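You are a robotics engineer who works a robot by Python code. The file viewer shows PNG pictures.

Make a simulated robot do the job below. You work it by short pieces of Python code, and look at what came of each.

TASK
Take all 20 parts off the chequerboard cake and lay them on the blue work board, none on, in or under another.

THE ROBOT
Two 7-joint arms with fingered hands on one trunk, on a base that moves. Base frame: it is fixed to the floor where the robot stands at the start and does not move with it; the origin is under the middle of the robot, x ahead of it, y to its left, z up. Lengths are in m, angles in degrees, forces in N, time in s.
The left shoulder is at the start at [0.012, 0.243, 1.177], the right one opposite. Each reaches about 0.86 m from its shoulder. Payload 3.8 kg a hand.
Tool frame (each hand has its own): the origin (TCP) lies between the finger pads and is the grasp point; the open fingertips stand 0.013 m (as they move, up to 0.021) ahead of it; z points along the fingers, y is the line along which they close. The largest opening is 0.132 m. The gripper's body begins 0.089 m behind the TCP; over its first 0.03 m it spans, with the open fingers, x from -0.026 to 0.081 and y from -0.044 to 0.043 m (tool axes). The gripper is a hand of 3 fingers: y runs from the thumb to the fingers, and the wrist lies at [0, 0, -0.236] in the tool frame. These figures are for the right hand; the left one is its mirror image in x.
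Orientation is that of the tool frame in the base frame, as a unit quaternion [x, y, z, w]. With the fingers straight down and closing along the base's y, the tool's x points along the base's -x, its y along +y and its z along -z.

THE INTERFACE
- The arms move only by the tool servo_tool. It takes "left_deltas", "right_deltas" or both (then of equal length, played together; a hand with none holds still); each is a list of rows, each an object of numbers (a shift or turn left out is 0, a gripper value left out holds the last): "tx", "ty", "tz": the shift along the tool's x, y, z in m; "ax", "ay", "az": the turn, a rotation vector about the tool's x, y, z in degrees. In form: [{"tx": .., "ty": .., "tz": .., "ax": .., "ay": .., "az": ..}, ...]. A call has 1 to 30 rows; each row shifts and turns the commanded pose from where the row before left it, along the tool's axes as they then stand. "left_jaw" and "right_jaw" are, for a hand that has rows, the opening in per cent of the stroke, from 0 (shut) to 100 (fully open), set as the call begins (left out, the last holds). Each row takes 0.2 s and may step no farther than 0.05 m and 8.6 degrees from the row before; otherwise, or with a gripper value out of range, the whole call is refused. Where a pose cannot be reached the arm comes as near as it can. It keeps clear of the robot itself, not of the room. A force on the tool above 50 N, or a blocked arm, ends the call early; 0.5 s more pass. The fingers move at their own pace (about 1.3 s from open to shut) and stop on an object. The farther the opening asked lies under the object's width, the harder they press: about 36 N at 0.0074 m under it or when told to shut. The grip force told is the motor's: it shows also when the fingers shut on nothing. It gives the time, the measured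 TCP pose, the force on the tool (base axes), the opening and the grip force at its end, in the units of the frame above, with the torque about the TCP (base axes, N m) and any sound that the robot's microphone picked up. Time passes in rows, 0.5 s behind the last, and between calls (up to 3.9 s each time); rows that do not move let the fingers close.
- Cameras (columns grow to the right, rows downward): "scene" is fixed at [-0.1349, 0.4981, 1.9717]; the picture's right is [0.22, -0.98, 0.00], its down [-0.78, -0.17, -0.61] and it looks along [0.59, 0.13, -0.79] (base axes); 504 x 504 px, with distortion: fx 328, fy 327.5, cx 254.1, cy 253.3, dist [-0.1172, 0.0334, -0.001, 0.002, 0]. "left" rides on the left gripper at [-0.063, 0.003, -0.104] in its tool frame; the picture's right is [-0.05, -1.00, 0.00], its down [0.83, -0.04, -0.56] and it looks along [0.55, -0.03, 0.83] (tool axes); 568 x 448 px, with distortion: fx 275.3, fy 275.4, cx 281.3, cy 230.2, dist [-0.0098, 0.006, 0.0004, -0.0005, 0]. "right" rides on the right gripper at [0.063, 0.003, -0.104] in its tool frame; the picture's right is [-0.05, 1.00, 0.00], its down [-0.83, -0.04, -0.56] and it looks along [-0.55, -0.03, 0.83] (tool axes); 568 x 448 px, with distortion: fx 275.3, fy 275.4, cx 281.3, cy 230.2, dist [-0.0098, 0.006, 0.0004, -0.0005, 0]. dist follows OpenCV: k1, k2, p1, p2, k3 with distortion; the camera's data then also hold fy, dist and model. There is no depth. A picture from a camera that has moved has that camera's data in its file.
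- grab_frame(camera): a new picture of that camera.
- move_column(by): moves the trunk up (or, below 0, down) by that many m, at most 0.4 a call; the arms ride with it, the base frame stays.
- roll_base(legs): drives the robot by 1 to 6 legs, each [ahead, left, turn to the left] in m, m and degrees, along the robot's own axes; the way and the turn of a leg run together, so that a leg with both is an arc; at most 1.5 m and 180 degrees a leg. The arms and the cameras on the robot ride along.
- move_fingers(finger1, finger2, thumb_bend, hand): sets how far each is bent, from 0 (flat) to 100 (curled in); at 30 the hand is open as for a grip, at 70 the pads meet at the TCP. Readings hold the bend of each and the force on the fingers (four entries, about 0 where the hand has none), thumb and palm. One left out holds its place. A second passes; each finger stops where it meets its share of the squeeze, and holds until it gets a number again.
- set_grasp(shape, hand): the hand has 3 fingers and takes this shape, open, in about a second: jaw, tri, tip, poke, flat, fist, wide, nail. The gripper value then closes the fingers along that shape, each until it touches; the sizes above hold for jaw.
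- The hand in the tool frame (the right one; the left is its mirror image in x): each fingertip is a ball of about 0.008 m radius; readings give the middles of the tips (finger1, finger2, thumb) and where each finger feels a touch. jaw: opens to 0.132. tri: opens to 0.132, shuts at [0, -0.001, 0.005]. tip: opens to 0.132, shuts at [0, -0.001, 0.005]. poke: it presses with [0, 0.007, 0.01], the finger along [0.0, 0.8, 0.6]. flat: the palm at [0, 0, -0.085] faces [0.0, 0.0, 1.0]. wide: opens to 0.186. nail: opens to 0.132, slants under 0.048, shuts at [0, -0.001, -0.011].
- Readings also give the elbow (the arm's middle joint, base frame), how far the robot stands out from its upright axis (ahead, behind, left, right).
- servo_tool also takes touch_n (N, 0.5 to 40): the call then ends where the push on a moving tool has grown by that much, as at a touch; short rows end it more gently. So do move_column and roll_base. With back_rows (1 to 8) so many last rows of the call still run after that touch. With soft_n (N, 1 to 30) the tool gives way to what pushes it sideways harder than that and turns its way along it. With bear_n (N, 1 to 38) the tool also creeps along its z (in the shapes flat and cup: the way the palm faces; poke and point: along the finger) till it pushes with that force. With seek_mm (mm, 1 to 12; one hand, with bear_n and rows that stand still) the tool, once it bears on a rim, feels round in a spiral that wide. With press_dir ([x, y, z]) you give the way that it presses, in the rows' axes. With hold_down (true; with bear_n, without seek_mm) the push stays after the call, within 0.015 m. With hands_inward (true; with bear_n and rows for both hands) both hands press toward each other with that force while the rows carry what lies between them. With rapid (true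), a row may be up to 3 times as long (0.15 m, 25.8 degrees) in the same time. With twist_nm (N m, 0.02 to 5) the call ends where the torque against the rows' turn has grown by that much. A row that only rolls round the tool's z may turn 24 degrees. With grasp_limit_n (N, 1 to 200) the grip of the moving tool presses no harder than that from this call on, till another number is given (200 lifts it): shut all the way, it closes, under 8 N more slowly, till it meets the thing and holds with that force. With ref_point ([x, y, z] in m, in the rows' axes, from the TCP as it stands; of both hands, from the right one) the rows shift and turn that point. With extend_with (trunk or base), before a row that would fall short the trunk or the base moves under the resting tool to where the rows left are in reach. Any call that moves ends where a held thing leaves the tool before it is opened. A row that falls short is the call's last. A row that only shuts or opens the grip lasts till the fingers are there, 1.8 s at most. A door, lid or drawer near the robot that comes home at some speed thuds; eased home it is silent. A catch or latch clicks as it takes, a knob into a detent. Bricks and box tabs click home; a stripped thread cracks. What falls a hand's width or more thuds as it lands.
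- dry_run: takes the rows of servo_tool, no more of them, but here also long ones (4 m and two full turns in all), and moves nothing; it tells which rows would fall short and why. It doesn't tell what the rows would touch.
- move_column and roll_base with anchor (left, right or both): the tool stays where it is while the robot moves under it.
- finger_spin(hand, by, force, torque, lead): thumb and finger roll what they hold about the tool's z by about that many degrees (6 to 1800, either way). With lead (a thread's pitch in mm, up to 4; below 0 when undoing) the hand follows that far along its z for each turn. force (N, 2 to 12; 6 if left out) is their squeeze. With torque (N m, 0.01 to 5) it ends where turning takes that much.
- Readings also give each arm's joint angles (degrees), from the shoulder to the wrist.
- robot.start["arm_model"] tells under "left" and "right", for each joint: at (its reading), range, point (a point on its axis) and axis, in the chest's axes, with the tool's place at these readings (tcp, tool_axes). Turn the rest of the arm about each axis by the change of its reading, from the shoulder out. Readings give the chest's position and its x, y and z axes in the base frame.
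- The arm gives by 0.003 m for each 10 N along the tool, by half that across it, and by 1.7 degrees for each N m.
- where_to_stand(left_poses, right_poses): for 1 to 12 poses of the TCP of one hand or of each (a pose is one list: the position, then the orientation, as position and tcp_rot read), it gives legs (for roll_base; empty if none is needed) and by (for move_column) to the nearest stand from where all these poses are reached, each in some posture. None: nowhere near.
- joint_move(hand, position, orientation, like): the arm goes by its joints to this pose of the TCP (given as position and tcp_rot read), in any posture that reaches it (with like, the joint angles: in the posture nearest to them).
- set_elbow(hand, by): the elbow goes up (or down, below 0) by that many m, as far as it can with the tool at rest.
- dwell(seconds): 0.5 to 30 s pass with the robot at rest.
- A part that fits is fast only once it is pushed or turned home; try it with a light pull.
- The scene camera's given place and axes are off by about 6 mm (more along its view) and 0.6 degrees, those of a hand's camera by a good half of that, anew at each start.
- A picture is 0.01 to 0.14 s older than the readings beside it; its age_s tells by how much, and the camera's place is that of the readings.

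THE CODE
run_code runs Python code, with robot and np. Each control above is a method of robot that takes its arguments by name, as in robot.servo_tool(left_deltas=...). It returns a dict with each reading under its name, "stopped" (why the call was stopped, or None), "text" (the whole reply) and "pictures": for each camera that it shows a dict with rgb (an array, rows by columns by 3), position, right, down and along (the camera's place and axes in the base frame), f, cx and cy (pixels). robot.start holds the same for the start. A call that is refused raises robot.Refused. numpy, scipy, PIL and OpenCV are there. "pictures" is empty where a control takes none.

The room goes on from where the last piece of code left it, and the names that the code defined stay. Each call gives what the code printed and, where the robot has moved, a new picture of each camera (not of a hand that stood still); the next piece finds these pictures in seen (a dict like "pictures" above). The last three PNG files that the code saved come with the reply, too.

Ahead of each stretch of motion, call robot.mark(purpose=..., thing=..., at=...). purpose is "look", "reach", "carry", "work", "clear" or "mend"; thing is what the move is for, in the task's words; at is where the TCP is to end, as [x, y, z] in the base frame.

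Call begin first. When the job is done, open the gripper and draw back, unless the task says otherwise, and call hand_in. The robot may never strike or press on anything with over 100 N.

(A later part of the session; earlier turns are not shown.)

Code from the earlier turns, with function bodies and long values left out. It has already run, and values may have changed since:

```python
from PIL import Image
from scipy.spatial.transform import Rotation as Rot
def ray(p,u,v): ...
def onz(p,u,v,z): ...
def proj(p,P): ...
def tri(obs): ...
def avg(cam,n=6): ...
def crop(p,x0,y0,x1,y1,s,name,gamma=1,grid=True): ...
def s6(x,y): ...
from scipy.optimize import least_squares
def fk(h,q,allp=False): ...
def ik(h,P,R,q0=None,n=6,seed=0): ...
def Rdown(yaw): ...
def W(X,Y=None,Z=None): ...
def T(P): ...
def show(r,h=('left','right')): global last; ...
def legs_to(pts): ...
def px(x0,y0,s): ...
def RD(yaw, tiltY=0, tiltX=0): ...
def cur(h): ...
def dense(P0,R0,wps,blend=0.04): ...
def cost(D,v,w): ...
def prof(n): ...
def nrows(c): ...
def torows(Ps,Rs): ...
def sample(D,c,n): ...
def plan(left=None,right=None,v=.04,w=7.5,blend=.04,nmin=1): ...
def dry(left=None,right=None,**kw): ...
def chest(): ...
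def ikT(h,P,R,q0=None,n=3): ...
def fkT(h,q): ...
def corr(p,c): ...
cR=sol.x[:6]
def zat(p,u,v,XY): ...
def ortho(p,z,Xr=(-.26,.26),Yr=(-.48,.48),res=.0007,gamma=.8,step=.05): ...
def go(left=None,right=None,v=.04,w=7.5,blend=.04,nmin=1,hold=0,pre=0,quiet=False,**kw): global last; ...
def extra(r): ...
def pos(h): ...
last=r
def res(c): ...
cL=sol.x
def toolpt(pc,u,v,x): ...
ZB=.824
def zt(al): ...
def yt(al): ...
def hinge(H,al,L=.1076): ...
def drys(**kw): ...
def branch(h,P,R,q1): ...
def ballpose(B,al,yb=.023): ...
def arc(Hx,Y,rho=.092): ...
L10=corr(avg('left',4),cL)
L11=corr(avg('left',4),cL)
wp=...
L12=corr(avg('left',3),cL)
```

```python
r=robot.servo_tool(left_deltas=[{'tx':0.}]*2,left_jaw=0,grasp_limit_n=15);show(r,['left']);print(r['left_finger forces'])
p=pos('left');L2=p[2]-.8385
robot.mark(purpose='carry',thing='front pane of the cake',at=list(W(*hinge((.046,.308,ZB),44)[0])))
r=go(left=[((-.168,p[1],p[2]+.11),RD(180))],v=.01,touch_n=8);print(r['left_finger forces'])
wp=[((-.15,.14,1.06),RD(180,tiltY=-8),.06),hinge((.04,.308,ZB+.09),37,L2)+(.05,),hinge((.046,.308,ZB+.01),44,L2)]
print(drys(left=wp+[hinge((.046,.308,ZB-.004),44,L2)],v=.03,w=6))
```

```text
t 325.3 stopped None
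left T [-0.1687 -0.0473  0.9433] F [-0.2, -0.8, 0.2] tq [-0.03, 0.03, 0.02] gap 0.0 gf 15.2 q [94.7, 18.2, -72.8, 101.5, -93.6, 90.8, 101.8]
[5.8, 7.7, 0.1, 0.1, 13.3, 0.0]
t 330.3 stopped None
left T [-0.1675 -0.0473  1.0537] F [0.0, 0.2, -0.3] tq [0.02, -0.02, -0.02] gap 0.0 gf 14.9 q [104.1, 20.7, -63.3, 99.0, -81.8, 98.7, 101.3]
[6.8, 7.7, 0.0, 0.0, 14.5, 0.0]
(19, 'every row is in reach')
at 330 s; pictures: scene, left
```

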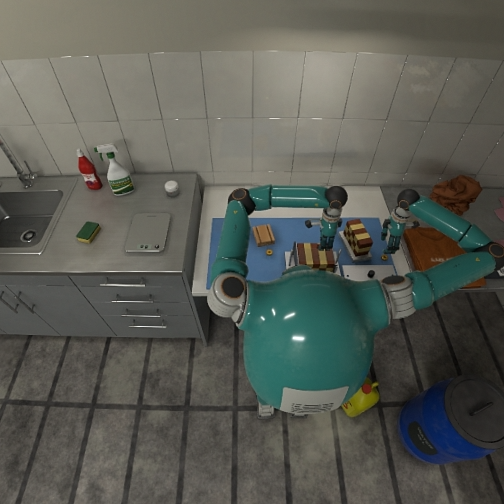

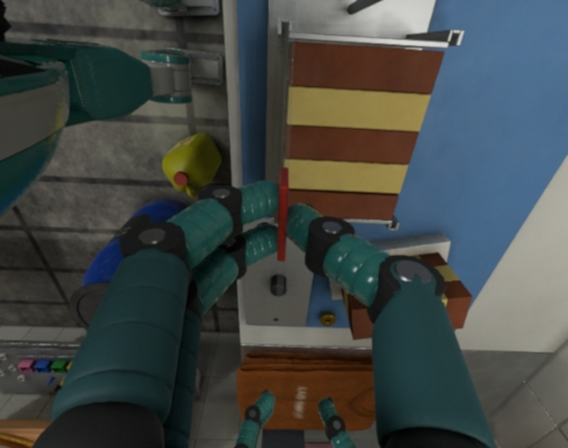

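```python
wp=[((-.16,.17,1.065),RD(180,tiltY=-8),.05),hinge((.04,.308,ZB+.09),37,L2)+(.05,),hinge((.046,.308,ZB+.01),44,L2)]
r=go(left=wp,v=.03,w=6)
r=go(left=[hinge((.046,.308,ZB-.006),44,L2)],v=.003,touch_n=1.5)
P,R=cur('left');Hn=T(P+R@[0,0,L2]);print(Hn)
def arc(Hx,Y,rho=.091):
    return [ballpose((Hx-rho*np.cos(np.radians(a)),Y,ZB+rho*np.sin(np.radians(a))),al)+(.02,) for a,al in ((28,43.5),(17,42),(6.8,40))]
print(drys(left=arc(Hn[0],.308),v=.007))
```

```text
t 334.4 stopped None
left T [-0.0267  0.3076  0.907 ] F [-0.6, 0.2, -0.6] tq [-0.03, 0.01, 0.03] gap 0.0 gf 15.2 q [55.0, 78.0, -66.0, 134.2, -153.0, 67.0, 84.3]
t 336.2 stopped stopped in row 7 (left hand): the force on the tool changed by as much as was asked; the commanded pose now lies on the row's line, as far along as the tool got
left T [-0.0277  0.3069  0.8991] F [-0.5, 0.3, -0.8] tq [0.0, 0.03, -0.01] gap 0.0 gf 15.5 q [54.6, 77.4, -67.1, 133.9, -155.1, 67.0, 85.6]
[0.0452 0.3069 0.8238]
(8, 'every row is in reach')
at 336 s; pictures: scene, left
```

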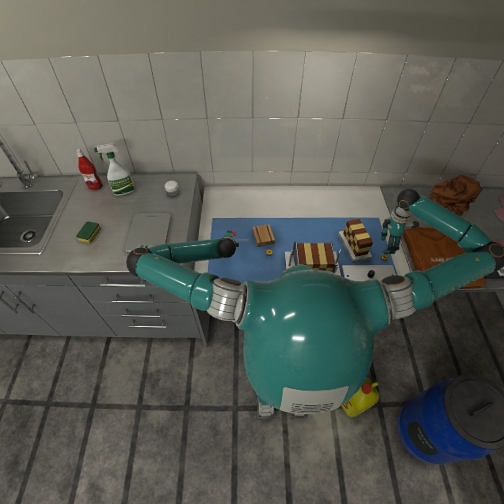

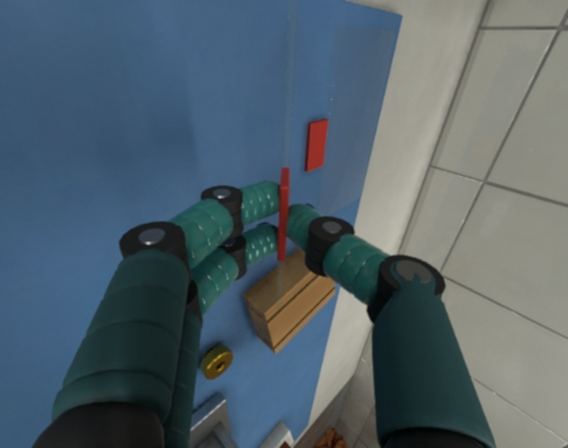

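```python
Hx=Hn[0]
r=go(left=arc(Hx,.308),v=.007,left_jaw=24)
robot.mark(purpose='clear',thing='front pane of the cake',at=list(W(*ballpose((Hx-.12,.308,ZB+.0115),17)[0])))
r=go(left=[ballpose((Hx-.101,.308,ZB+.0105),28)+(.01,),ballpose((Hx-.12,.308,ZB+.0115),17)],v=.008,w=5)
L13=corr(avg('left',4),cL);Image.fromarray(ortho(L13,ZB+.003,(-.1,.2),(.18,.42),.0003,step=.02)).save('a.png')
```

```text
t 338.1 stopped None
left T [-0.0349  0.3102  0.8571] F [0.2, -0.5, -0.3] tq [0.02, -0.01, -0.01] gap 0.0315 gf 0.1 q [51.6, 75.0, -68.5, 130.2, -155.5, 64.9, 84.3]
t 339.8 stopped None
left T [-0.0558  0.3065  0.8513] F [-0.5, 0.3, -1.0] tq [-0.01, -0.03, 0.0] gap 0.0311 gf 0.1 q [63.4, 73.4, -69.9, 121.5, -119.3, 69.2, 68.1]
at 340 s; pictures: scene, left, a.png
```

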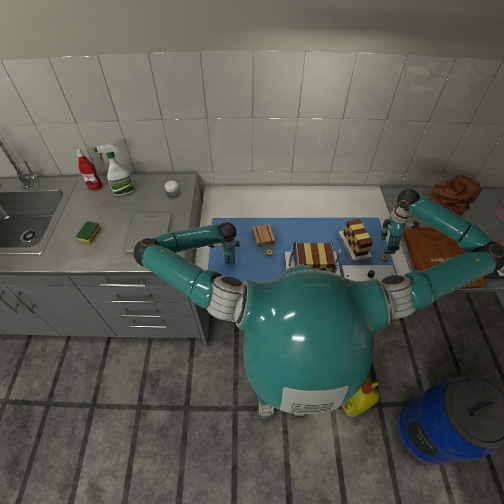

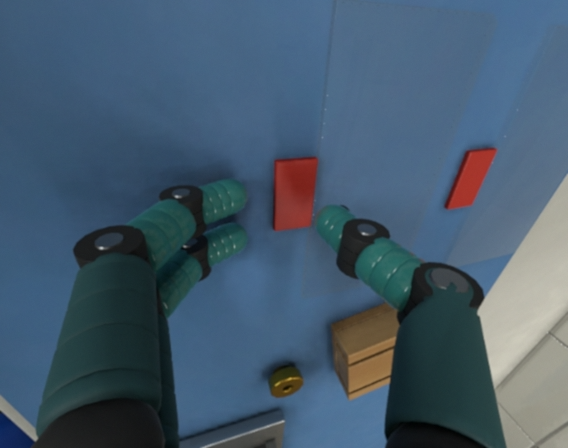

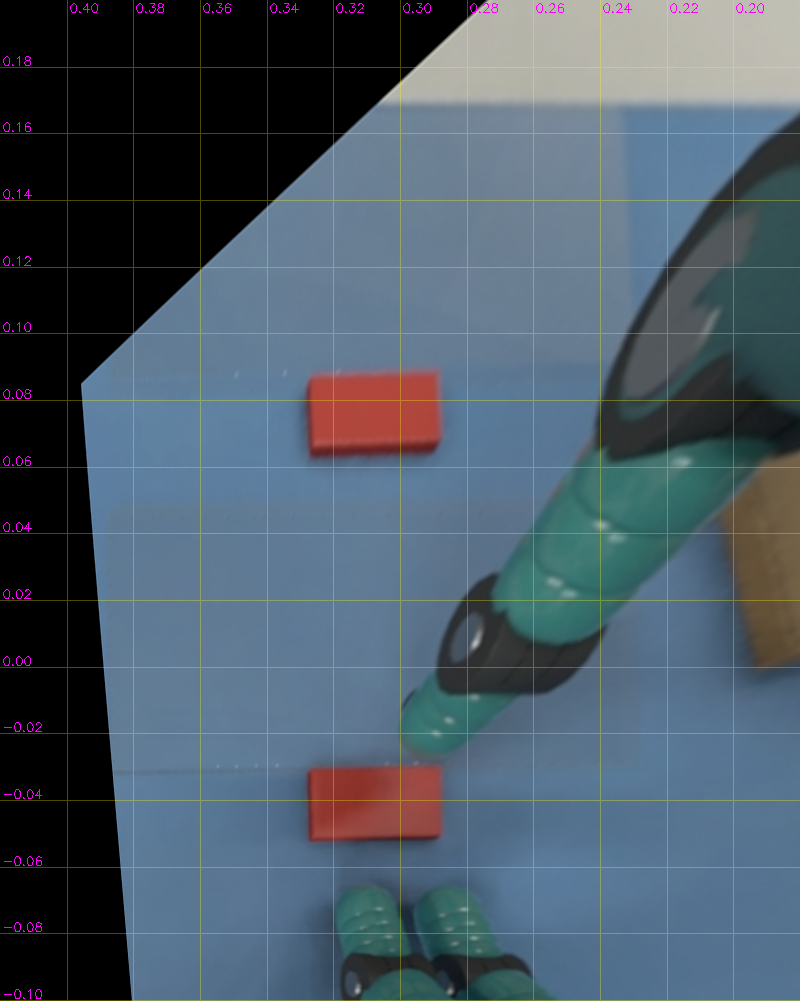

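```python
BX=-.1088;COLY=[.0085,-.0195,-.0475,-.0755,-.1035];TOP=[.9215,.8935,.8655]
YAW={'left':185.5,'right':174.5};SG={'left':1,'right':-1}
def barpose(h,X,Y,z): return ((X,Y-SG[h]*.006,z),RD(YAW[h]))
g0=barpose('left',BX,COLY[2],TOP[0]-.002)
wp=[((-.06,.29,.94),RD(181,tiltY=-10),.05),barpose('left',BX,COLY[2]+.03,1.01)+(.05,),barpose('left',BX,COLY[2],.975)+(.015,),g0]
robot.mark(purpose='reach',thing='top middle cake bar',at=list(W(g0[0])))
r=go(left=wp,left_jaw=100,v=.035)
print(r['left_fingertips'])
L14=corr(avg('left',3),cL);Image.fromarray(ortho(L14,TOP[0],(-.2,-.02),(-.13,.04),.0002,step=.01)).save('a.png')
```

```text
t 343.6 stopped None
left T [-0.1074 -0.0528  0.9194] F [0.2, -0.6, 0.0] tq [-0.01, 0.01, 0.0] gap 0.1316 gf 0.1 q [92.2, 16.4, -72.7, 87.7, -96.1, 90.1, 94.8]
[[-0.0127, 0.073, 0.0043], [0.012, 0.0752, 0.0052], [0.0003, -0.0763, 0.0044]]
at 344 s; pictures: scene, left, a.png
```

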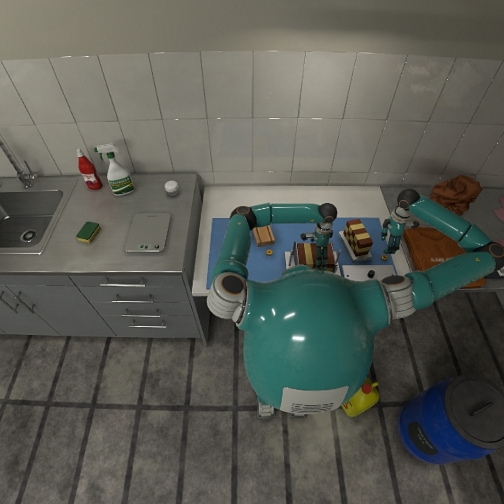

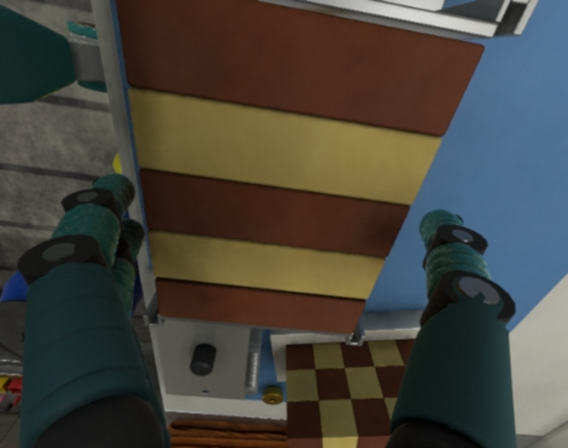

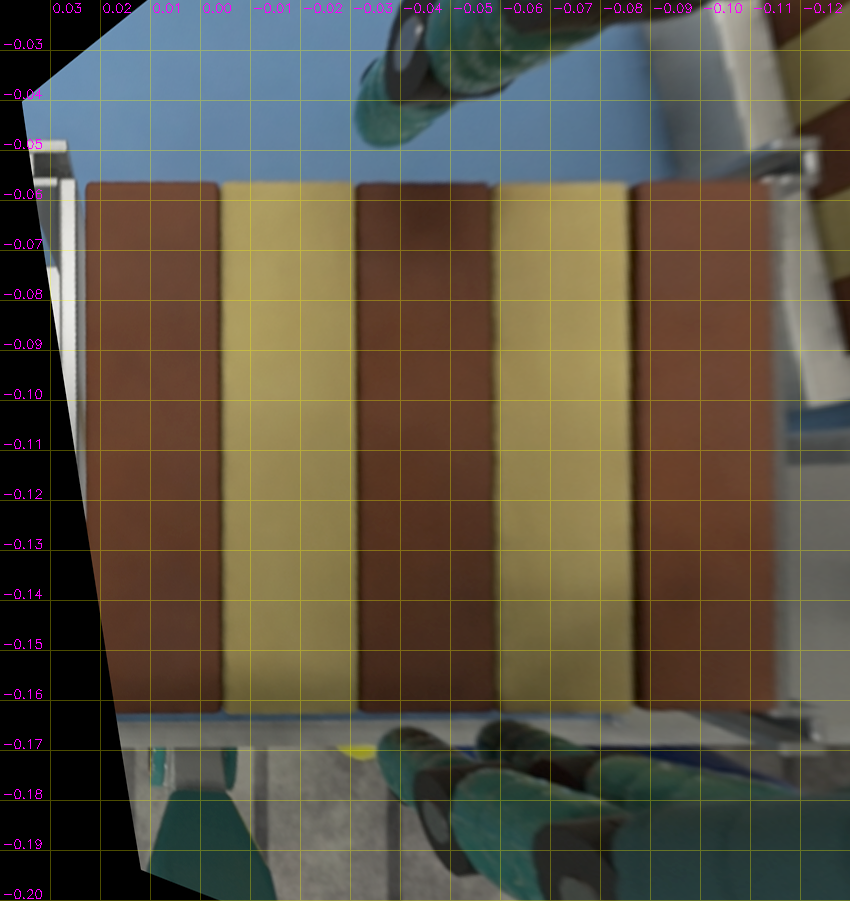

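```python
r=robot.move_fingers(hand='left',finger1=60,thumb_bend=60);show(r,['left']);extra(r);print(r['left_finger forces'],r['left_fingertips'],r['left_bend'])
```

```text
t 344.9 stopped None
left T [-0.1062 -0.0534  0.9201] F [0.6, 0.4, 1.7] tq [0.05, -0.07, -0.01] gap 0.1081 gf 9.8 q [92.2, 16.5, -72.7, 87.8, -96.2, 90.1, 94.9]
[9.2, 0.0, 0.0, 0.1, 10.1, 0.0] [[-0.0118, 0.0635, 0.0081], [0.012, 0.0752, 0.0052], [0.0, -0.0594, 0.0093]] [36.0, 30.0, 32.0]
at 345 s; pictures: scene, left
```

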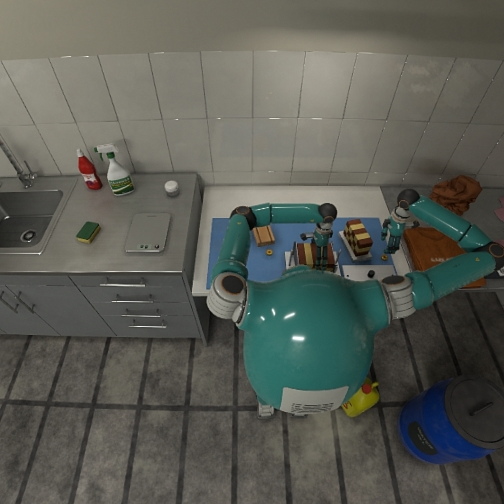

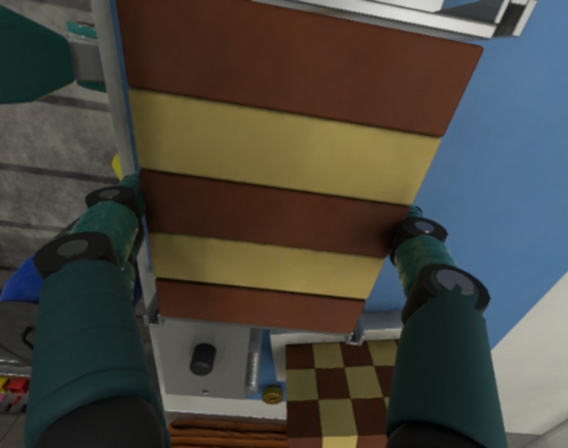

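```python
p=pos('left')
AY=[.378-.0355*i for i in range(9)];AX=-.151;ZP=.8495
robot.mark(purpose='carry',thing='top middle cake bar',at=list(W(barpose('left',AX,AY[0],ZP)[0])))
r=go(left=[((p[0]-.001,p[1],p[2]+.065),RD(185.5))],v=.014);print(r['left_finger forces'],r['left_fingertips'])
```

```text
t 346.6 stopped None
left T [-0.1087 -0.0531  0.9865] F [-0.3, 0.2, -1.0] tq [-0.02, 0.02, 0.01] gap 0.1081 gf 10.8 q [97.8, 17.9, -67.9, 88.2, -90.6, 95.0, 95.0]
[11.0, 0.1, 0.0, 0.0, 11.0, 0.1] [[-0.0121, 0.0671, 0.008], [0.012, 0.0752, 0.0052], [-0.0008, -0.0569, 0.011]]
at 347 s; pictures: scene, left
```

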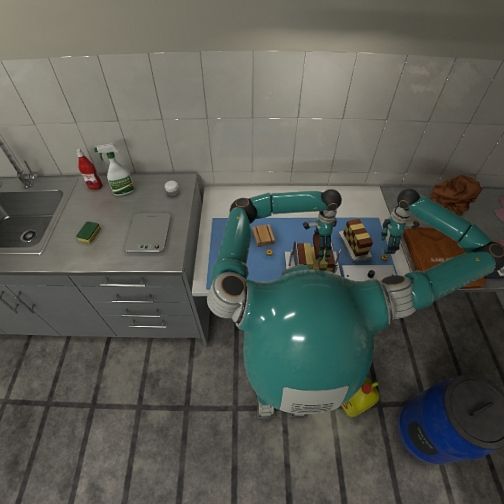

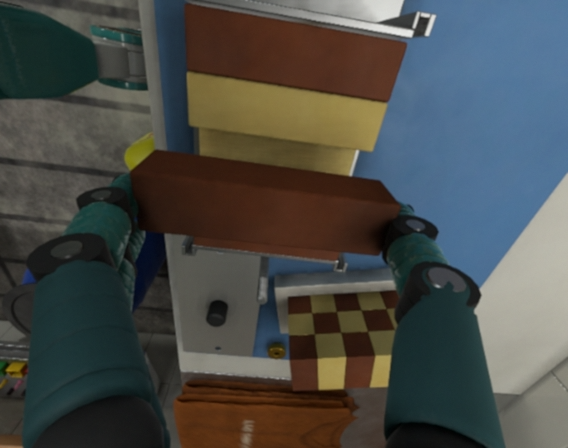

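```python
def offs(h):
    f=np.array(last[h+'_fingertips']);return (f[0,1]+f[2,1])/2
X=AX+offs('left')
r=go(left=[barpose('left',X,AY[0]-.02,.985)+(.07,),barpose('left',X,AY[0],.91)+(.02,),barpose('left',X,AY[0],ZP+.008)],v=.04);print(r['left_finger forces'],r['left_fingertips'])
X=AX+offs('left')
r=go(left=[barpose('left',X,AY[0],ZP-.006)],v=.004,touch_n=2);print(r['left_finger forces'],r['left_fingertips'])
```

```text
t 350.0 stopped None
left T [-0.1441  0.3717  0.8557] F [0.4, 0.5, -0.9] tq [0.0, -0.01, -0.03] gap 0.1078 gf 9.9 q [55.7, 85.1, -63.5, 123.9, -99.6, 73.5, 59.1]
[10.7, 0.0, 0.1, 0.0, 10.7, 0.0] [[-0.0121, 0.0671, 0.008], [0.012, 0.0752, 0.0052], [-0.0008, -0.0569, 0.011]]
t 351.2 stopped stopped in row 3 (left hand): the force on the tool changed by as much as was asked; the commanded pose now lies on the row's line, as far along as the tool got
left T [-0.1462  0.3697  0.8506] F [0.2, -0.4, 0.3] tq [0.03, -0.02, 0.03] gap 0.1078 gf 10.8 q [56.4, 84.8, -65.7, 123.8, -100.3, 72.4, 59.6]
[10.7, 0.0, 0.0, 0.1, 10.8, 0.0] [[-0.0121, 0.0671, 0.008], [0.012, 0.0752, 0.0052], [0.0003, -0.0552, 0.0113]]
at 351 s; pictures: scene, left
```

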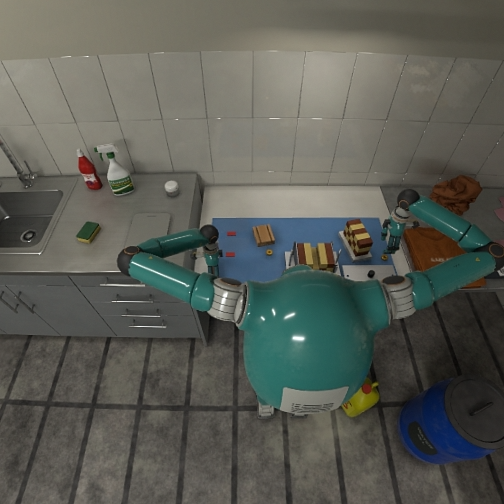

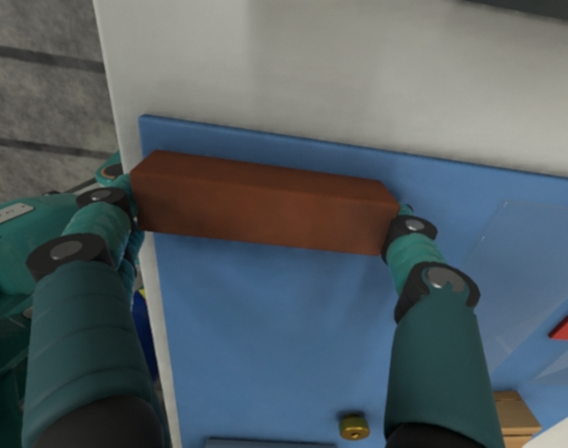

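```python
Lc=corr(seen['left'],cL);print(T(onz(Lc,155,152,ZB)),T(onz(Lc,380,181,ZB)),T(onz(Lc,141,117,ZB)))
TOP=[.921,.893,.865];BX=-.1093;COLY=[.009,-.019,-.047,-.075,-.103];ZP=.8505
LAY=['top','middle','bottom']
def bname(l,c): return '%s-layer cake bar %d'%(LAY[l],c+1)
def reach_wp(h,l,c,dy=0,dx=0,zup=None):
    p=pos(h);Y=COLY[c]+dy;X=BX+dx;zup=zup or .99
    return [((p[0],p[1],zup-.01),RD(YAW[h]),.06),barpose(h,X,Y,zup)+(.04,),barpose(h,X,Y,TOP[l]+.03)+(.01,),barpose(h,X,Y,TOP[l]-.0015)]
def reach(h,l,c,dy=0,dx=0,other=None,**kw):
    wp=reach_wp(h,l,c,dy,dx)
    robot.mark(purpose='reach',thing=bname(l,c),at=list(W(wp[-1][0])))
    o={h:wp,h+'_jaw':100};o.update(other or {})
    return go(pre=1,v=.04,**o,**kw)
def pinch(h):
    r=robot.move_fingers(hand=h,finger1=60,thumb_bend=60);show(r,[h]);extra(r);print(r[h+'_finger forces'],r[h+'_fingertips'])
    assert .102<r[h+'_finger_gap']<.113 and r[h+'_finger forces'][0]>2 and not r['stopped']
def carry(h,l,c,X,Y,dy=0,zup=.995,o0=.005):
    p=pos(h)
    robot.mark(purpose='carry',thing=bname(l,c),at=list(W(barpose(h,X,Y+dy,ZP)[0])))
    r=go(**{h:[((p[0],p[1],zup),RD(YAW[h]),.035),barpose(h,X+o0,Y+dy,zup-.01)+(.06,),barpose(h,X+o0,Y+dy,ZP+.045)+(.01,),barpose(h,X+o0,Y+dy,ZP+.009)]},v=.035)
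    print(r[h+'_finger forces'],r[h+'_fingertips'])
    assert not r['stopped'] and r[h+'_finger forces'][0]>2 and r[h+'_finger_gap']>.1
    r=go(**{h:[barpose(h,X+offs(h),Y+dy,ZP-.006)]},v=.004,touch_n=2)
    assert r['stopped'] and abs(pos(h)[2]-ZP)<.005
reach('left',0,1);Ia=avg('left',2);pinch('left');carry('left',0,1,AX,AY[1])
Image.fromarray(Ia['rgb']).save('a.png')
```

```text
[-0.2075  0.3865  0.824 ] [-0.0986  0.3882  0.824 ] [-0.2121  0.4014  0.824 ]
t 355.3 stopped None
left T [-0.1116 -0.0277  0.9371] F [-1.6, 0.8, 35.1] tq [0.61, -1.79, 0.09] gap 0.1303 gf 0.1 q [91.5, 21.1, -71.6, 95.9, -98.2, 91.3, 98.0]
t 356.8 stopped None
left T [-0.1121 -0.0281  0.9313] F [0.1, -1.9, 18.4] tq [0.37, -0.99, -0.16] gap 0.1166 gf 10.2 q [91.1, 21.0, -71.8, 95.5, -98.0, 91.0, 97.2]
[3.2, 0.0, 0.0, 0.0, 17.2, 0.1] [[-0.0126, 0.0553, 0.0092], [0.012, 0.0752, 0.0052], [0.0003, -0.0765, 0.004]]
Traceback (most recent call last):
  File "code49", line 25, in <module>
    reach('left',0,1);Ia=avg('left',2);pinch('left');carry('left',0,1,AX,AY[1])
                                       ~~~~~^^^^^^^^
  File "code49", line 16, in pinch
    assert .102<r[h+'_finger_gap']<.113 and r[h+'_finger forces'][0]>2 and not r['stopped']
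           ^^^^^^^^^^^^^^^^^^^^^^^^^^^^^^^^^^^^^^^^^^^^^^^^^^^^^^^^^^^^^^^^^^^^^^^^^^^^^^^^
AssertionError
at 357 s; pictures: scene, left
```

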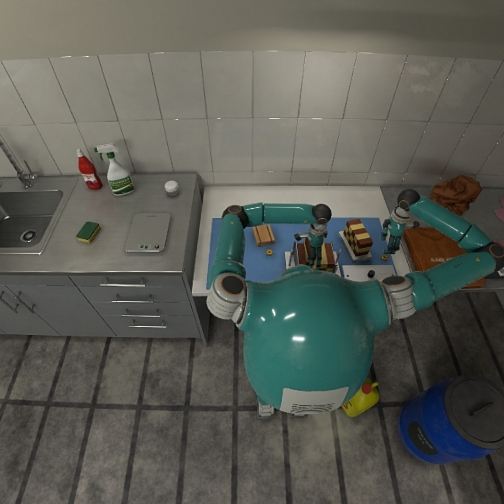

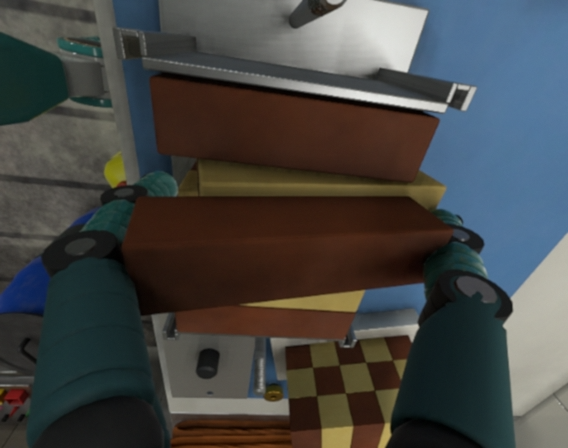

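```python
Ib=avg('left',4);Rb=avg('right',4);Sb=avg('scene',6)
crop(Ia,0,0,568,448,2,'a.png',.7);crop(Ib,0,0,568,448,2,'b.png',.7)
crop(Rb,160,220,380,448,5,'c.png',.65)
print(last['text'])
```

```text
time: 356.8
left_position: [0.7012, 0.4392, 0.9313]
left_tcp_rot: [0.81, -0.586, 0.015, -0.015]
left_force: [0.1, -1.9, 18.4]
left_mean force: [0.44, -1.54, 22.79]
left_torque: [0.37, -0.99, -0.16]
left_finger_gap: 0.1166
left_gripper_force: 10.2
left_shape: fingers
left_bend: [41.0, 30.0, 30.0]
left_finger forces: [3.2, 0.0, 0.0, 0.0, 17.2, 0.1]
left_fingertips: [[-0.0126, 0.0553, 0.0092], [0.012, 0.0752, 0.0052], [0.0003, -0.0765, 0.004]]
left_touch: [[-0.0104, 0.0503, -0.0227], -, [0.0002, -0.0739, 0.0099]]
left_joint angles: [91.1, 21.0, -71.8, 95.5, -98.0, 91.0, 97.2]
left_elbow: [0.6063, 0.7268, 1.1653]
right_position: [0.7365, 0.167, 1.0224]
right_tcp_rot: [0.782, -0.623, 0.0, -0.004]
right_force: [0.3, 0.3, -1.1]
right_mean force: [0.19, 0.04, -0.03]
right_torque: [0.02, 0.01, 0.0]
right_finger_gap: 0.0471
right_gripper_force: 0.1
right_shape: tip
right_bend: [56.0, 56.0, 56.0]
right_finger forces: [0.0, 0.0, 0.1, 0.0, 0.0, 0.0]
right_fingertips: [[0.0125, 0.0316, 0.0061], [-0.0119, 0.0312, 0.005], [0.0004, -0.0333, 0.0043]]
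right_joint angles: [60.9, 94.5, -42.1, 122.8, 102.1, -91.5, -133.6]
right_elbow: [0.561, -0.0767, 1.2414]
trunk travel left (down, up): [-0.479, 0.003]
robot x, y, heading: [0.318, 0.4222, 13.0]
stands out: [0.466, 0.28, 0.312, 0.615]
chest position: [0.3027, 0.4212, 1.1808]
chest axes: [[0.9647, 0.2256, -0.1359], [-0.2277, 0.9737, 0.0001], [0.1324, 0.0308, 0.9907]]
stops so far: 1
at 357 s; pictures: a.png, b.png, c.png
```

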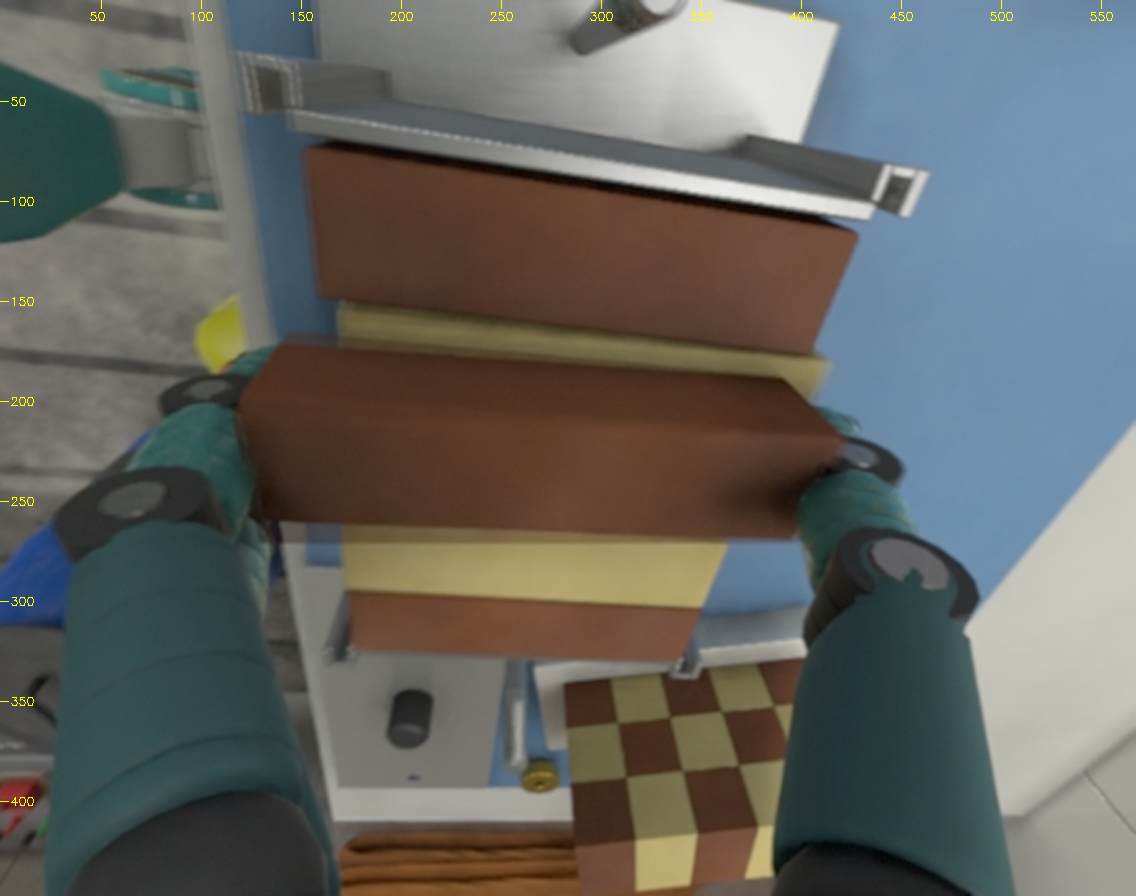

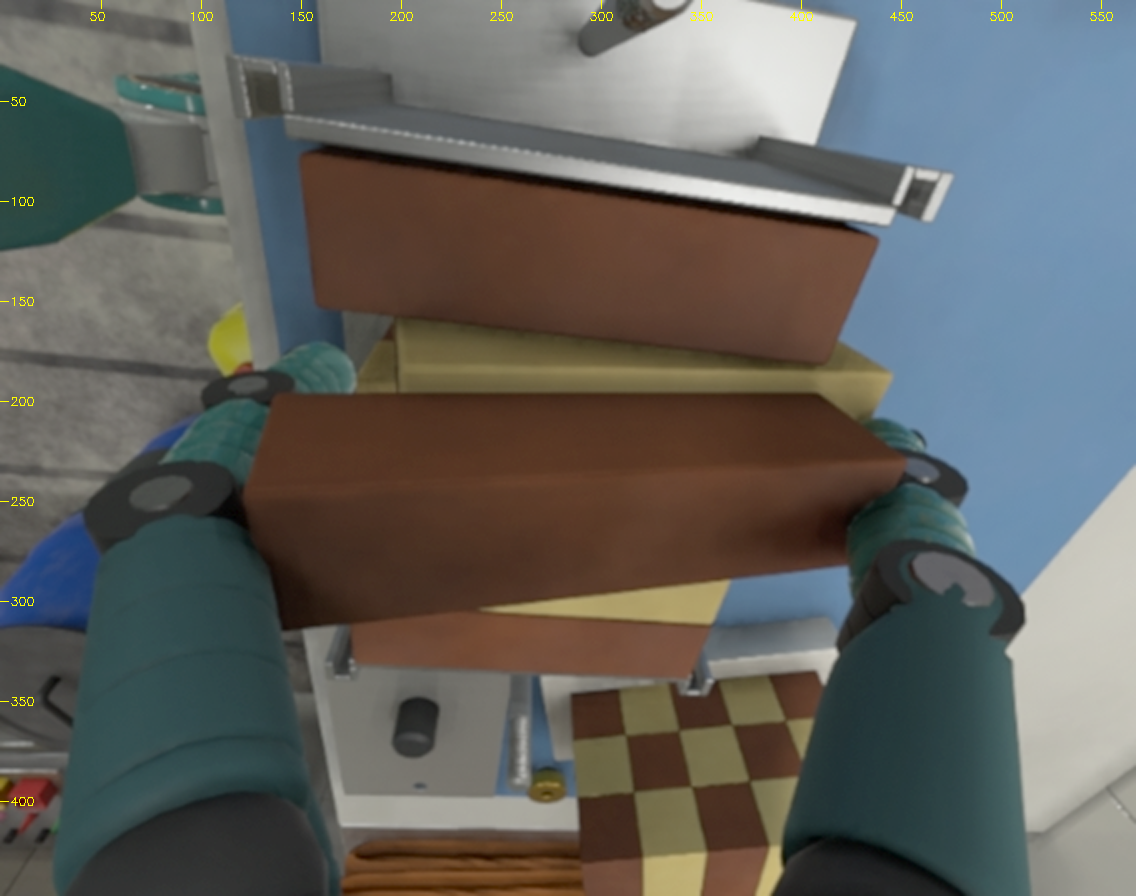

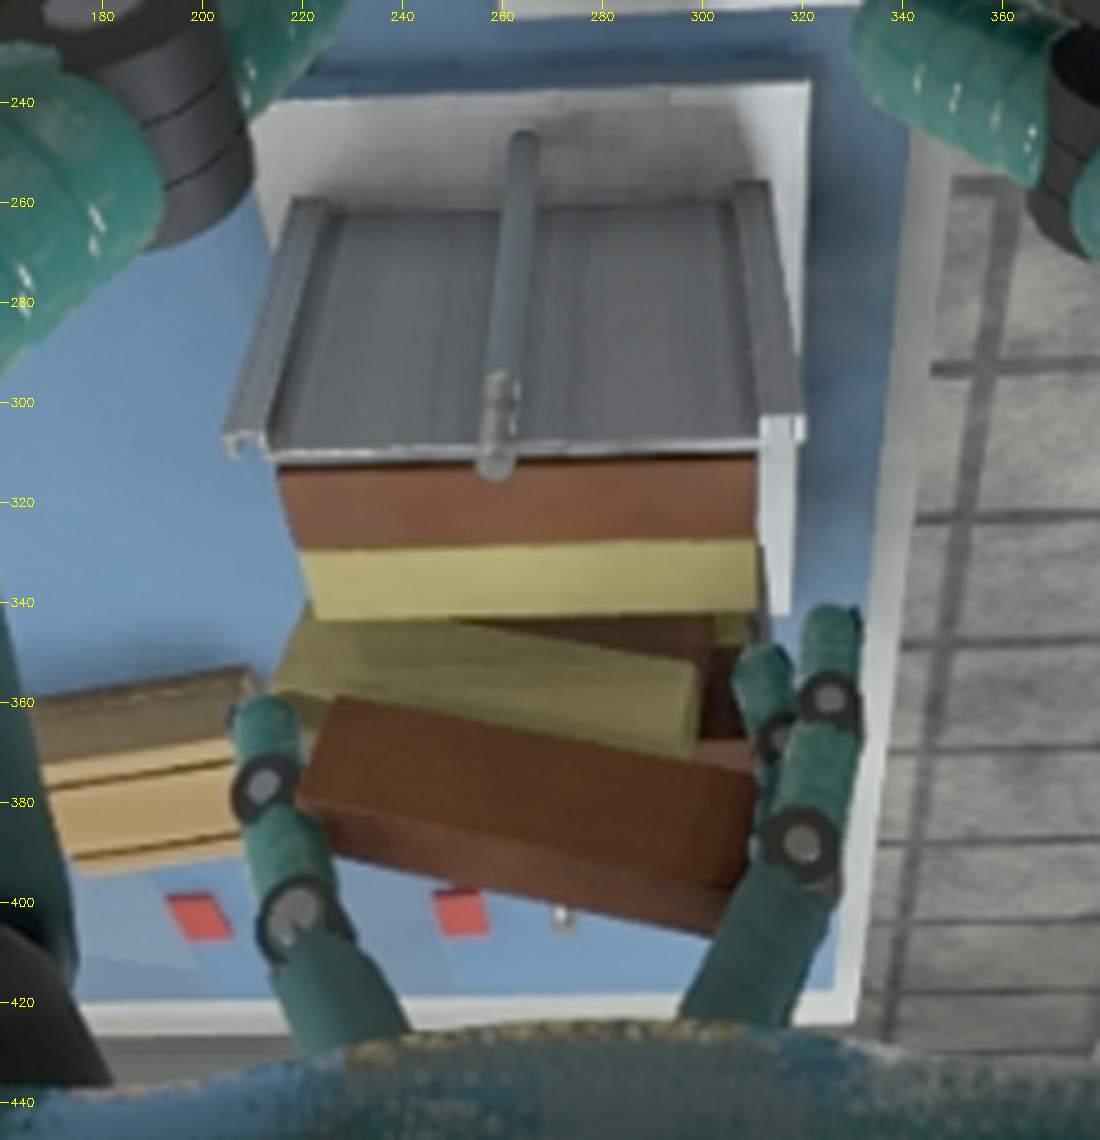

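```python
robot.mark(purpose='mend',thing='brown bar still in the left hand',at=list(W(-.1093,-.025,.946)))
r=robot.servo_tool(left_deltas=[{'tz':-.003}]*9+[{'tz':0.}]*2);show(r,['left']);extra(r)
for k in ('left_shape','left_bend','left_finger forces','left_fingertips','left_touch'): print(k,r.get(k))
Ic=avg('left',3);Rc=avg('right',3)
crop(Ic,0,0,568,448,2,'a.png',.7);crop(Rc,160,280,380,448,5,'b.png',.65)
```

```text
t 359.3 stopped None
left T [-0.111  -0.0247  0.9482] F [0.5, 0.2, -0.1] tq [0.01, 0.02, 0.0] gap 0.113 gf 4.0 q [92.1, 21.8, -70.0, 94.4, -94.4, 92.8, 95.9]
left_shape fingers
left_bend [41.0, 30.0, 31.0]
left_finger forces [4.6, 0.0, 0.1, 0.1, 4.1, 0.1]
left_fingertips [[-0.0115, 0.0562, 0.0086], [0.012, 0.0752, 0.0052], [-0.0006, -0.0715, 0.0056]]
left_touch [[-0.0099, 0.0508, -0.0229], None, [0.0008, -0.0622, -0.0148]]
at 359 s; pictures: scene, left, a.png, b.png
```

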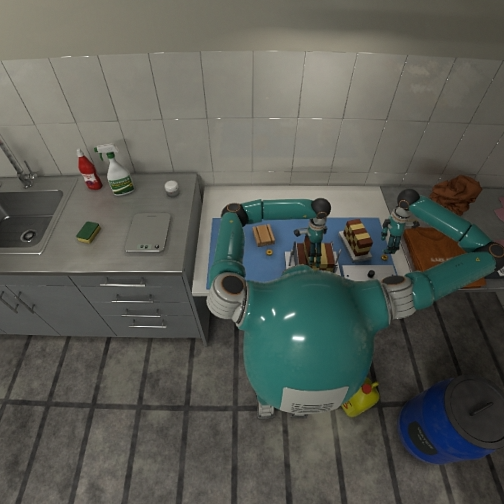

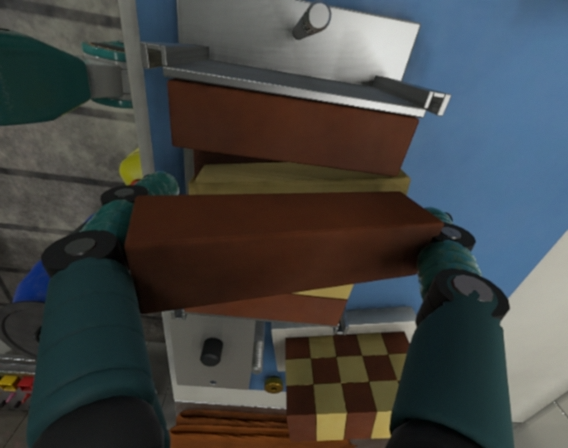

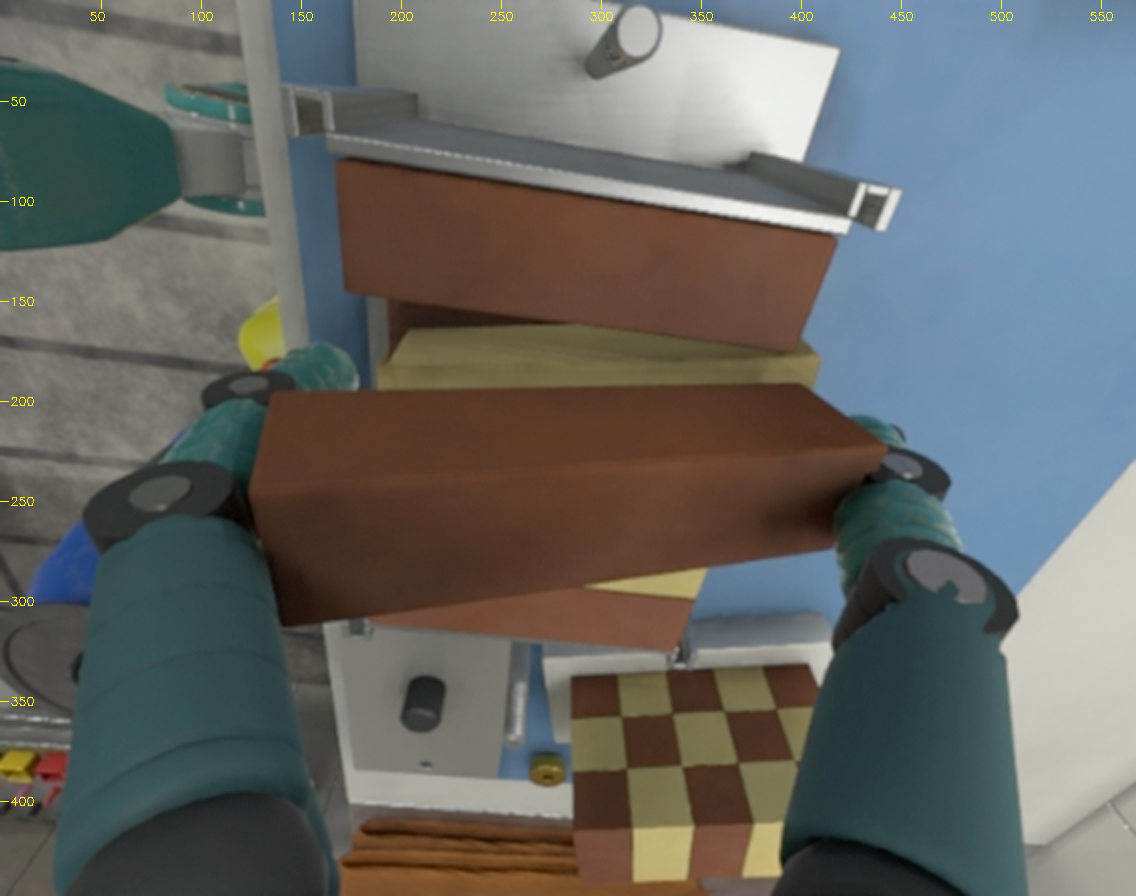

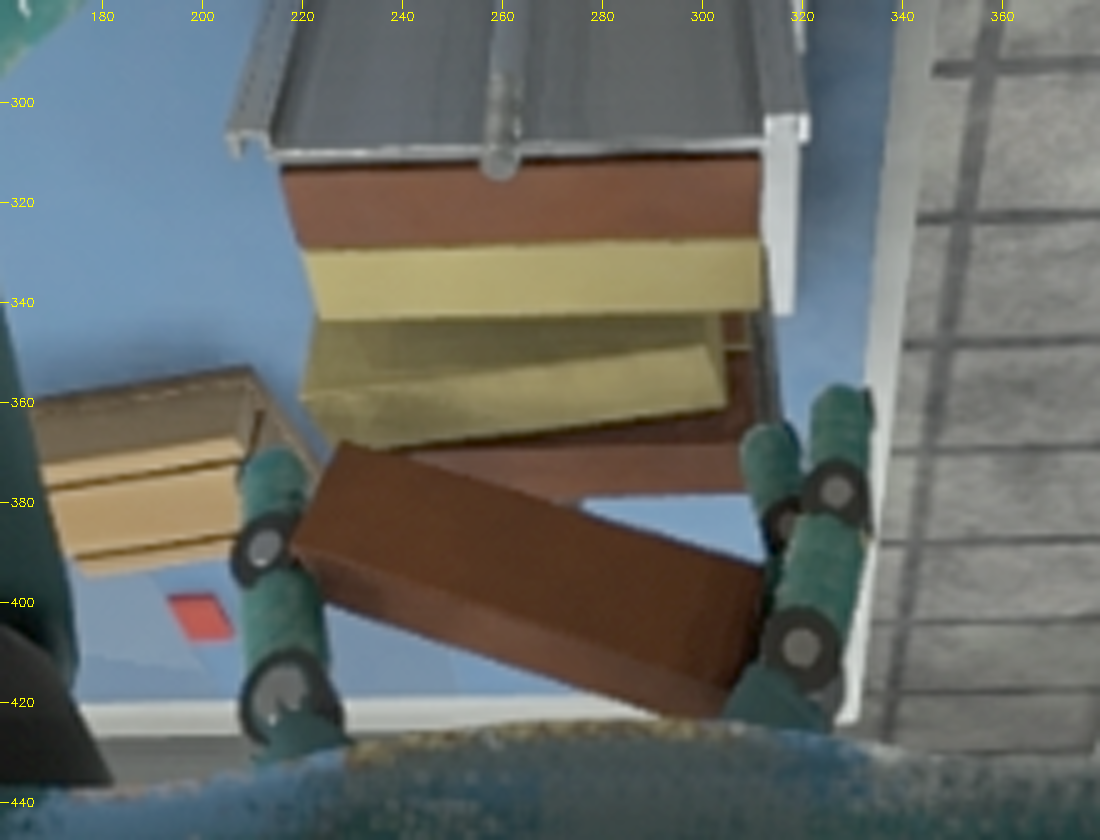

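```python
Icc=corr(Ic,cL);Rcc=corr(Rc,cR);kr=px(160,280,5);kl=px(0,0,2)
HB=np.array([.054,.014,.014])
def fitbox(obs,x0):
    def f(x):
        Rb_=Rot.from_euler('xyz',x[3:],degrees=True).as_matrix()
        return np.concatenate([proj(p,W(x[:3]+Rb_@(HB*sg)))[0]-uv for p,sg,uv in obs])
    s_=least_squares(f,x0,x_scale=[.001]*3+[1]*3);return s_.x,np.sqrt(np.mean(s_.fun**2))
xb,e=fitbox([(Icc,(-1,1,1),kl(250,494)),(Icc,(1,1,1),kl(885,449)),(Icc,(1,1,-1),kl(800,385)),(Icc,(-1,1,-1),kl(272,392)),(Icc,(-1,-1,1),kl(281,627)),(Rcc,(1,-1,-1),kr(340,440)),(Rcc,(1,-1,1),kr(290,548))],[-.105,-.02,.96,0,10,0]);print(xb,e)
Rb_=Rot.from_euler('xyz',xb[3:],degrees=True).as_matrix()
for sx in (-1,1):
  for sy in (-1,1): print(sx,sy,xb[:3]+Rb_@(HB*[sx,sy,-1])-pos('left'))
xy,e=fitbox([(Icc,(1,1,1),kl(820,354)),(Icc,(-1,1,1),kl(380,362)),(Icc,(-1,1,-1),kl(408,328)),(Rcc,(1,-1,1),kr(302,398)),(Rcc,(-1,-1,1),kr(722,343)),(Rcc,(-1,1,1),kr(727,408))],[-.1,-.02,.907,0,0,8]);print(xy,e)
```

```text
[-0.1043 -0.0201  0.9607  1.3584 15.596   2.0884] 1.1089027949988228
-1 -1 [-0.0487 -0.0111  0.0133]
-1 1 [-0.0495  0.0168  0.0139]
1 -1 [ 0.0553 -0.0073 -0.0158]
1 1 [ 0.0545  0.0206 -0.0151]
[-0.0988 -0.0243  0.9073 -1.9452 -0.287   9.8037] 0.9000558463241306
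at 359 s; pictures: none, as the robot has not moved
```

```python
p=pos('left')
robot.mark(purpose='mend',thing='brown bar still in the left hand',at=list(W(-.143,.371,.842)))
r=go(left=[((p[0],p[1],.982),RD(185.5),.02),((-.13,.14,.975),RD(184.5),.05),((-.143,.371,.91),RD(183.5),.04),((-.143,.371,.852),RD(183.5))],v=.022)
print(r['left_finger forces'],r['left_touch'])
assert r['left_finger forces'][0]>1
r=go(left=[((-.143,.371,.834),RD(183.5))],v=.004,touch_n=2)
print(r['left_finger forces'],r['left_touch'])
```

```text
t 364.3 stopped None
left T [-0.1392  0.3698  0.8491] F [0.1, -0.1, 0.0] tq [-0.01, 0.01, -0.02] gap 0.1129 gf 3.9 q [56.3, 83.7, -65.4, 122.3, -100.3, 72.9, 56.9]
[4.5, 0.0, 0.1, 0.0, 4.2, 0.0] [[-0.0106, 0.0514, -0.0235], None, [-0.0004, -0.0618, -0.0155]]
t 365.6 stopped stopped in row 4 (left hand): the force on the tool changed by as much as was asked; the commanded pose now lies on the row's line, as far along as the tool got
left T [-0.1426  0.3714  0.8451] F [-0.4, -0.4, 0.6] tq [-0.02, 0.03, -0.01] gap 0.1125 gf 4.9 q [55.5, 84.0, -65.4, 122.4, -100.5, 71.9, 56.5]
[5.6, 0.1, 0.0, 0.0, 4.9, 0.1] [[-0.0111, 0.0514, -0.0228], None, [-0.0003, -0.0606, -0.0158]]
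at 366 s; pictures: scene, left
```

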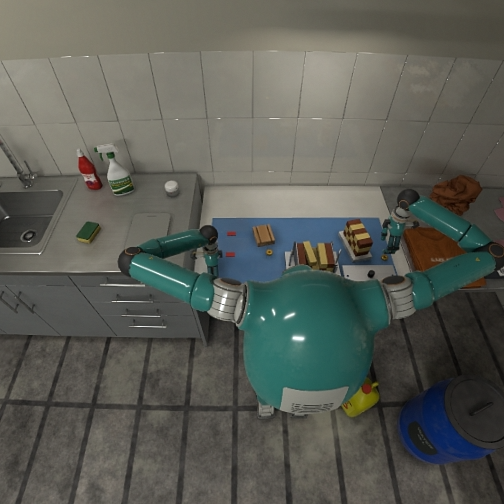

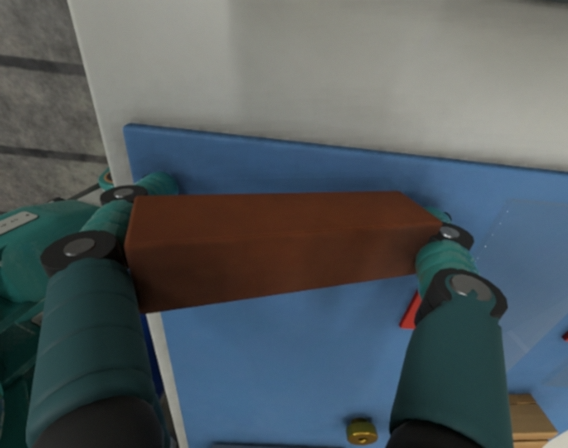

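```python
robot.mark(purpose='clear',thing='top middle cake bar',at=list(W(pos('left'))))
r=robot.move_fingers(hand='left',finger1=29,thumb_bend=29);show(r,['left']);extra(r)
for k in ('left_shape','left_bend','left_finger forces','left_fingertips','left_touch'): print(k,r.get(k))
```

```text
t 366.9 stopped None
left T [-0.1426  0.3714  0.8451] F [0.4, -0.1, 0.2] tq [-0.03, -0.03, -0.01] gap 0.1272 gf 0.6 q [55.3, 84.2, -65.4, 122.8, -101.0, 71.6, 56.8]
left_shape fingers
left_bend [33.0, 30.0, 30.0]
left_finger forces [0.0, 0.0, 0.0, 0.1, 0.3, 0.1]
left_fingertips [[-0.0118, 0.0699, 0.0078], [0.012, 0.0752, 0.0052], [-0.0002, -0.0725, 0.0066]]
left_touch None
at 367 s; pictures: scene, left
```

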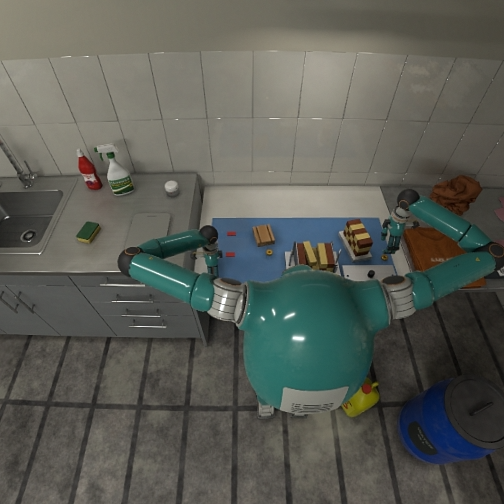

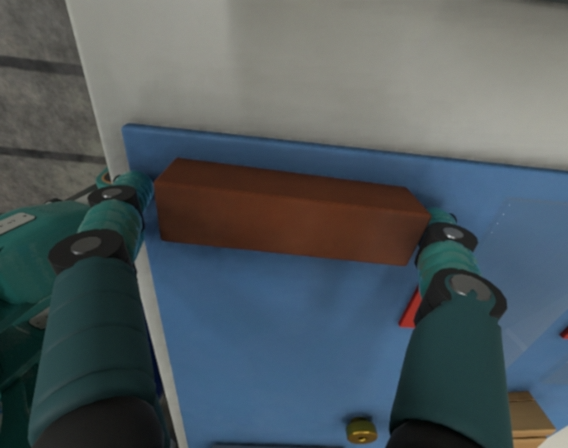

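```python
Lc=corr(seen['left'],cL);print(T(onz(Lc,177,159,ZB)),T(onz(Lc,404,187,ZB)))
def fx(h,fi): return (-.012 if fi==1 else .012)*SG[h]     # tool x of that finger
def gpose(h,X,Y,z,yaw=0,fi=1):
    x=fx(h,fi);yw=180+yaw-np.degrees(np.arctan2(x,.124));R=Rdown(yw)
    return (tuple(np.array([X,Y,z])-R[:,0]*x/2),RD(yw))
print(gpose('left',0,0,0)[0],gpose('right',0,0,0)[0],gpose('left',-.0988,-.0243,.92,9.8,2)[0])
p=pos('left');B=(-.0988,-.0243)
robot.mark(purpose='reach',thing=bname(0,1),at=list(W(gpose('left',*B,.9195,9.8,2)[0])))
r=go(left=[((p[0]+.004,p[1],.98),RD(184),.06),gpose('left',*B,.995,9.8,2)+(.035,),gpose('left',*B,.96,9.8,2)],v=.04)
for k in ('left_bend','left_finger forces','left_fingertips'): print(k,r.get(k))
Lc=corr(avg('left',3),cL);Image.fromarray(ortho(Lc,.9205,(-.2,-.02),(-.13,.04),.0002,step=.01)).save('a.png')
```

```text
[-0.1909  0.3903  0.824 ] [-0.0847  0.3886  0.824 ]
(np.float64(0.0005779451691611421), np.float64(-0.005972100081331801), np.float64(0.0)) (np.float64(0.0005779451691611435), np.float64(0.005972100081331801), np.float64(0.0)) (np.float64(-0.09924699642923114), np.float64(-0.018316673651533402), np.float64(0.92))
t 370.6 stopped None
left T [-0.0994 -0.018   0.958 ] F [0.2, -1.0, -0.2] tq [0.0, 0.0, -0.01] gap 0.1385 gf 0.0 q [92.6, 22.7, -68.9, 92.9, -93.6, 94.0, 92.1]
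left_bend [28.0, 30.0, 27.0]
left_finger forces [0.0, 0.0, 0.1, 0.1, 0.0, 0.1]
left_fingertips [[-0.0119, 0.0764, 0.0036], [0.012, 0.0752, 0.0052], [0.0001, -0.0766, 0.0035]]
at 371 s; pictures: scene, left, a.png
```

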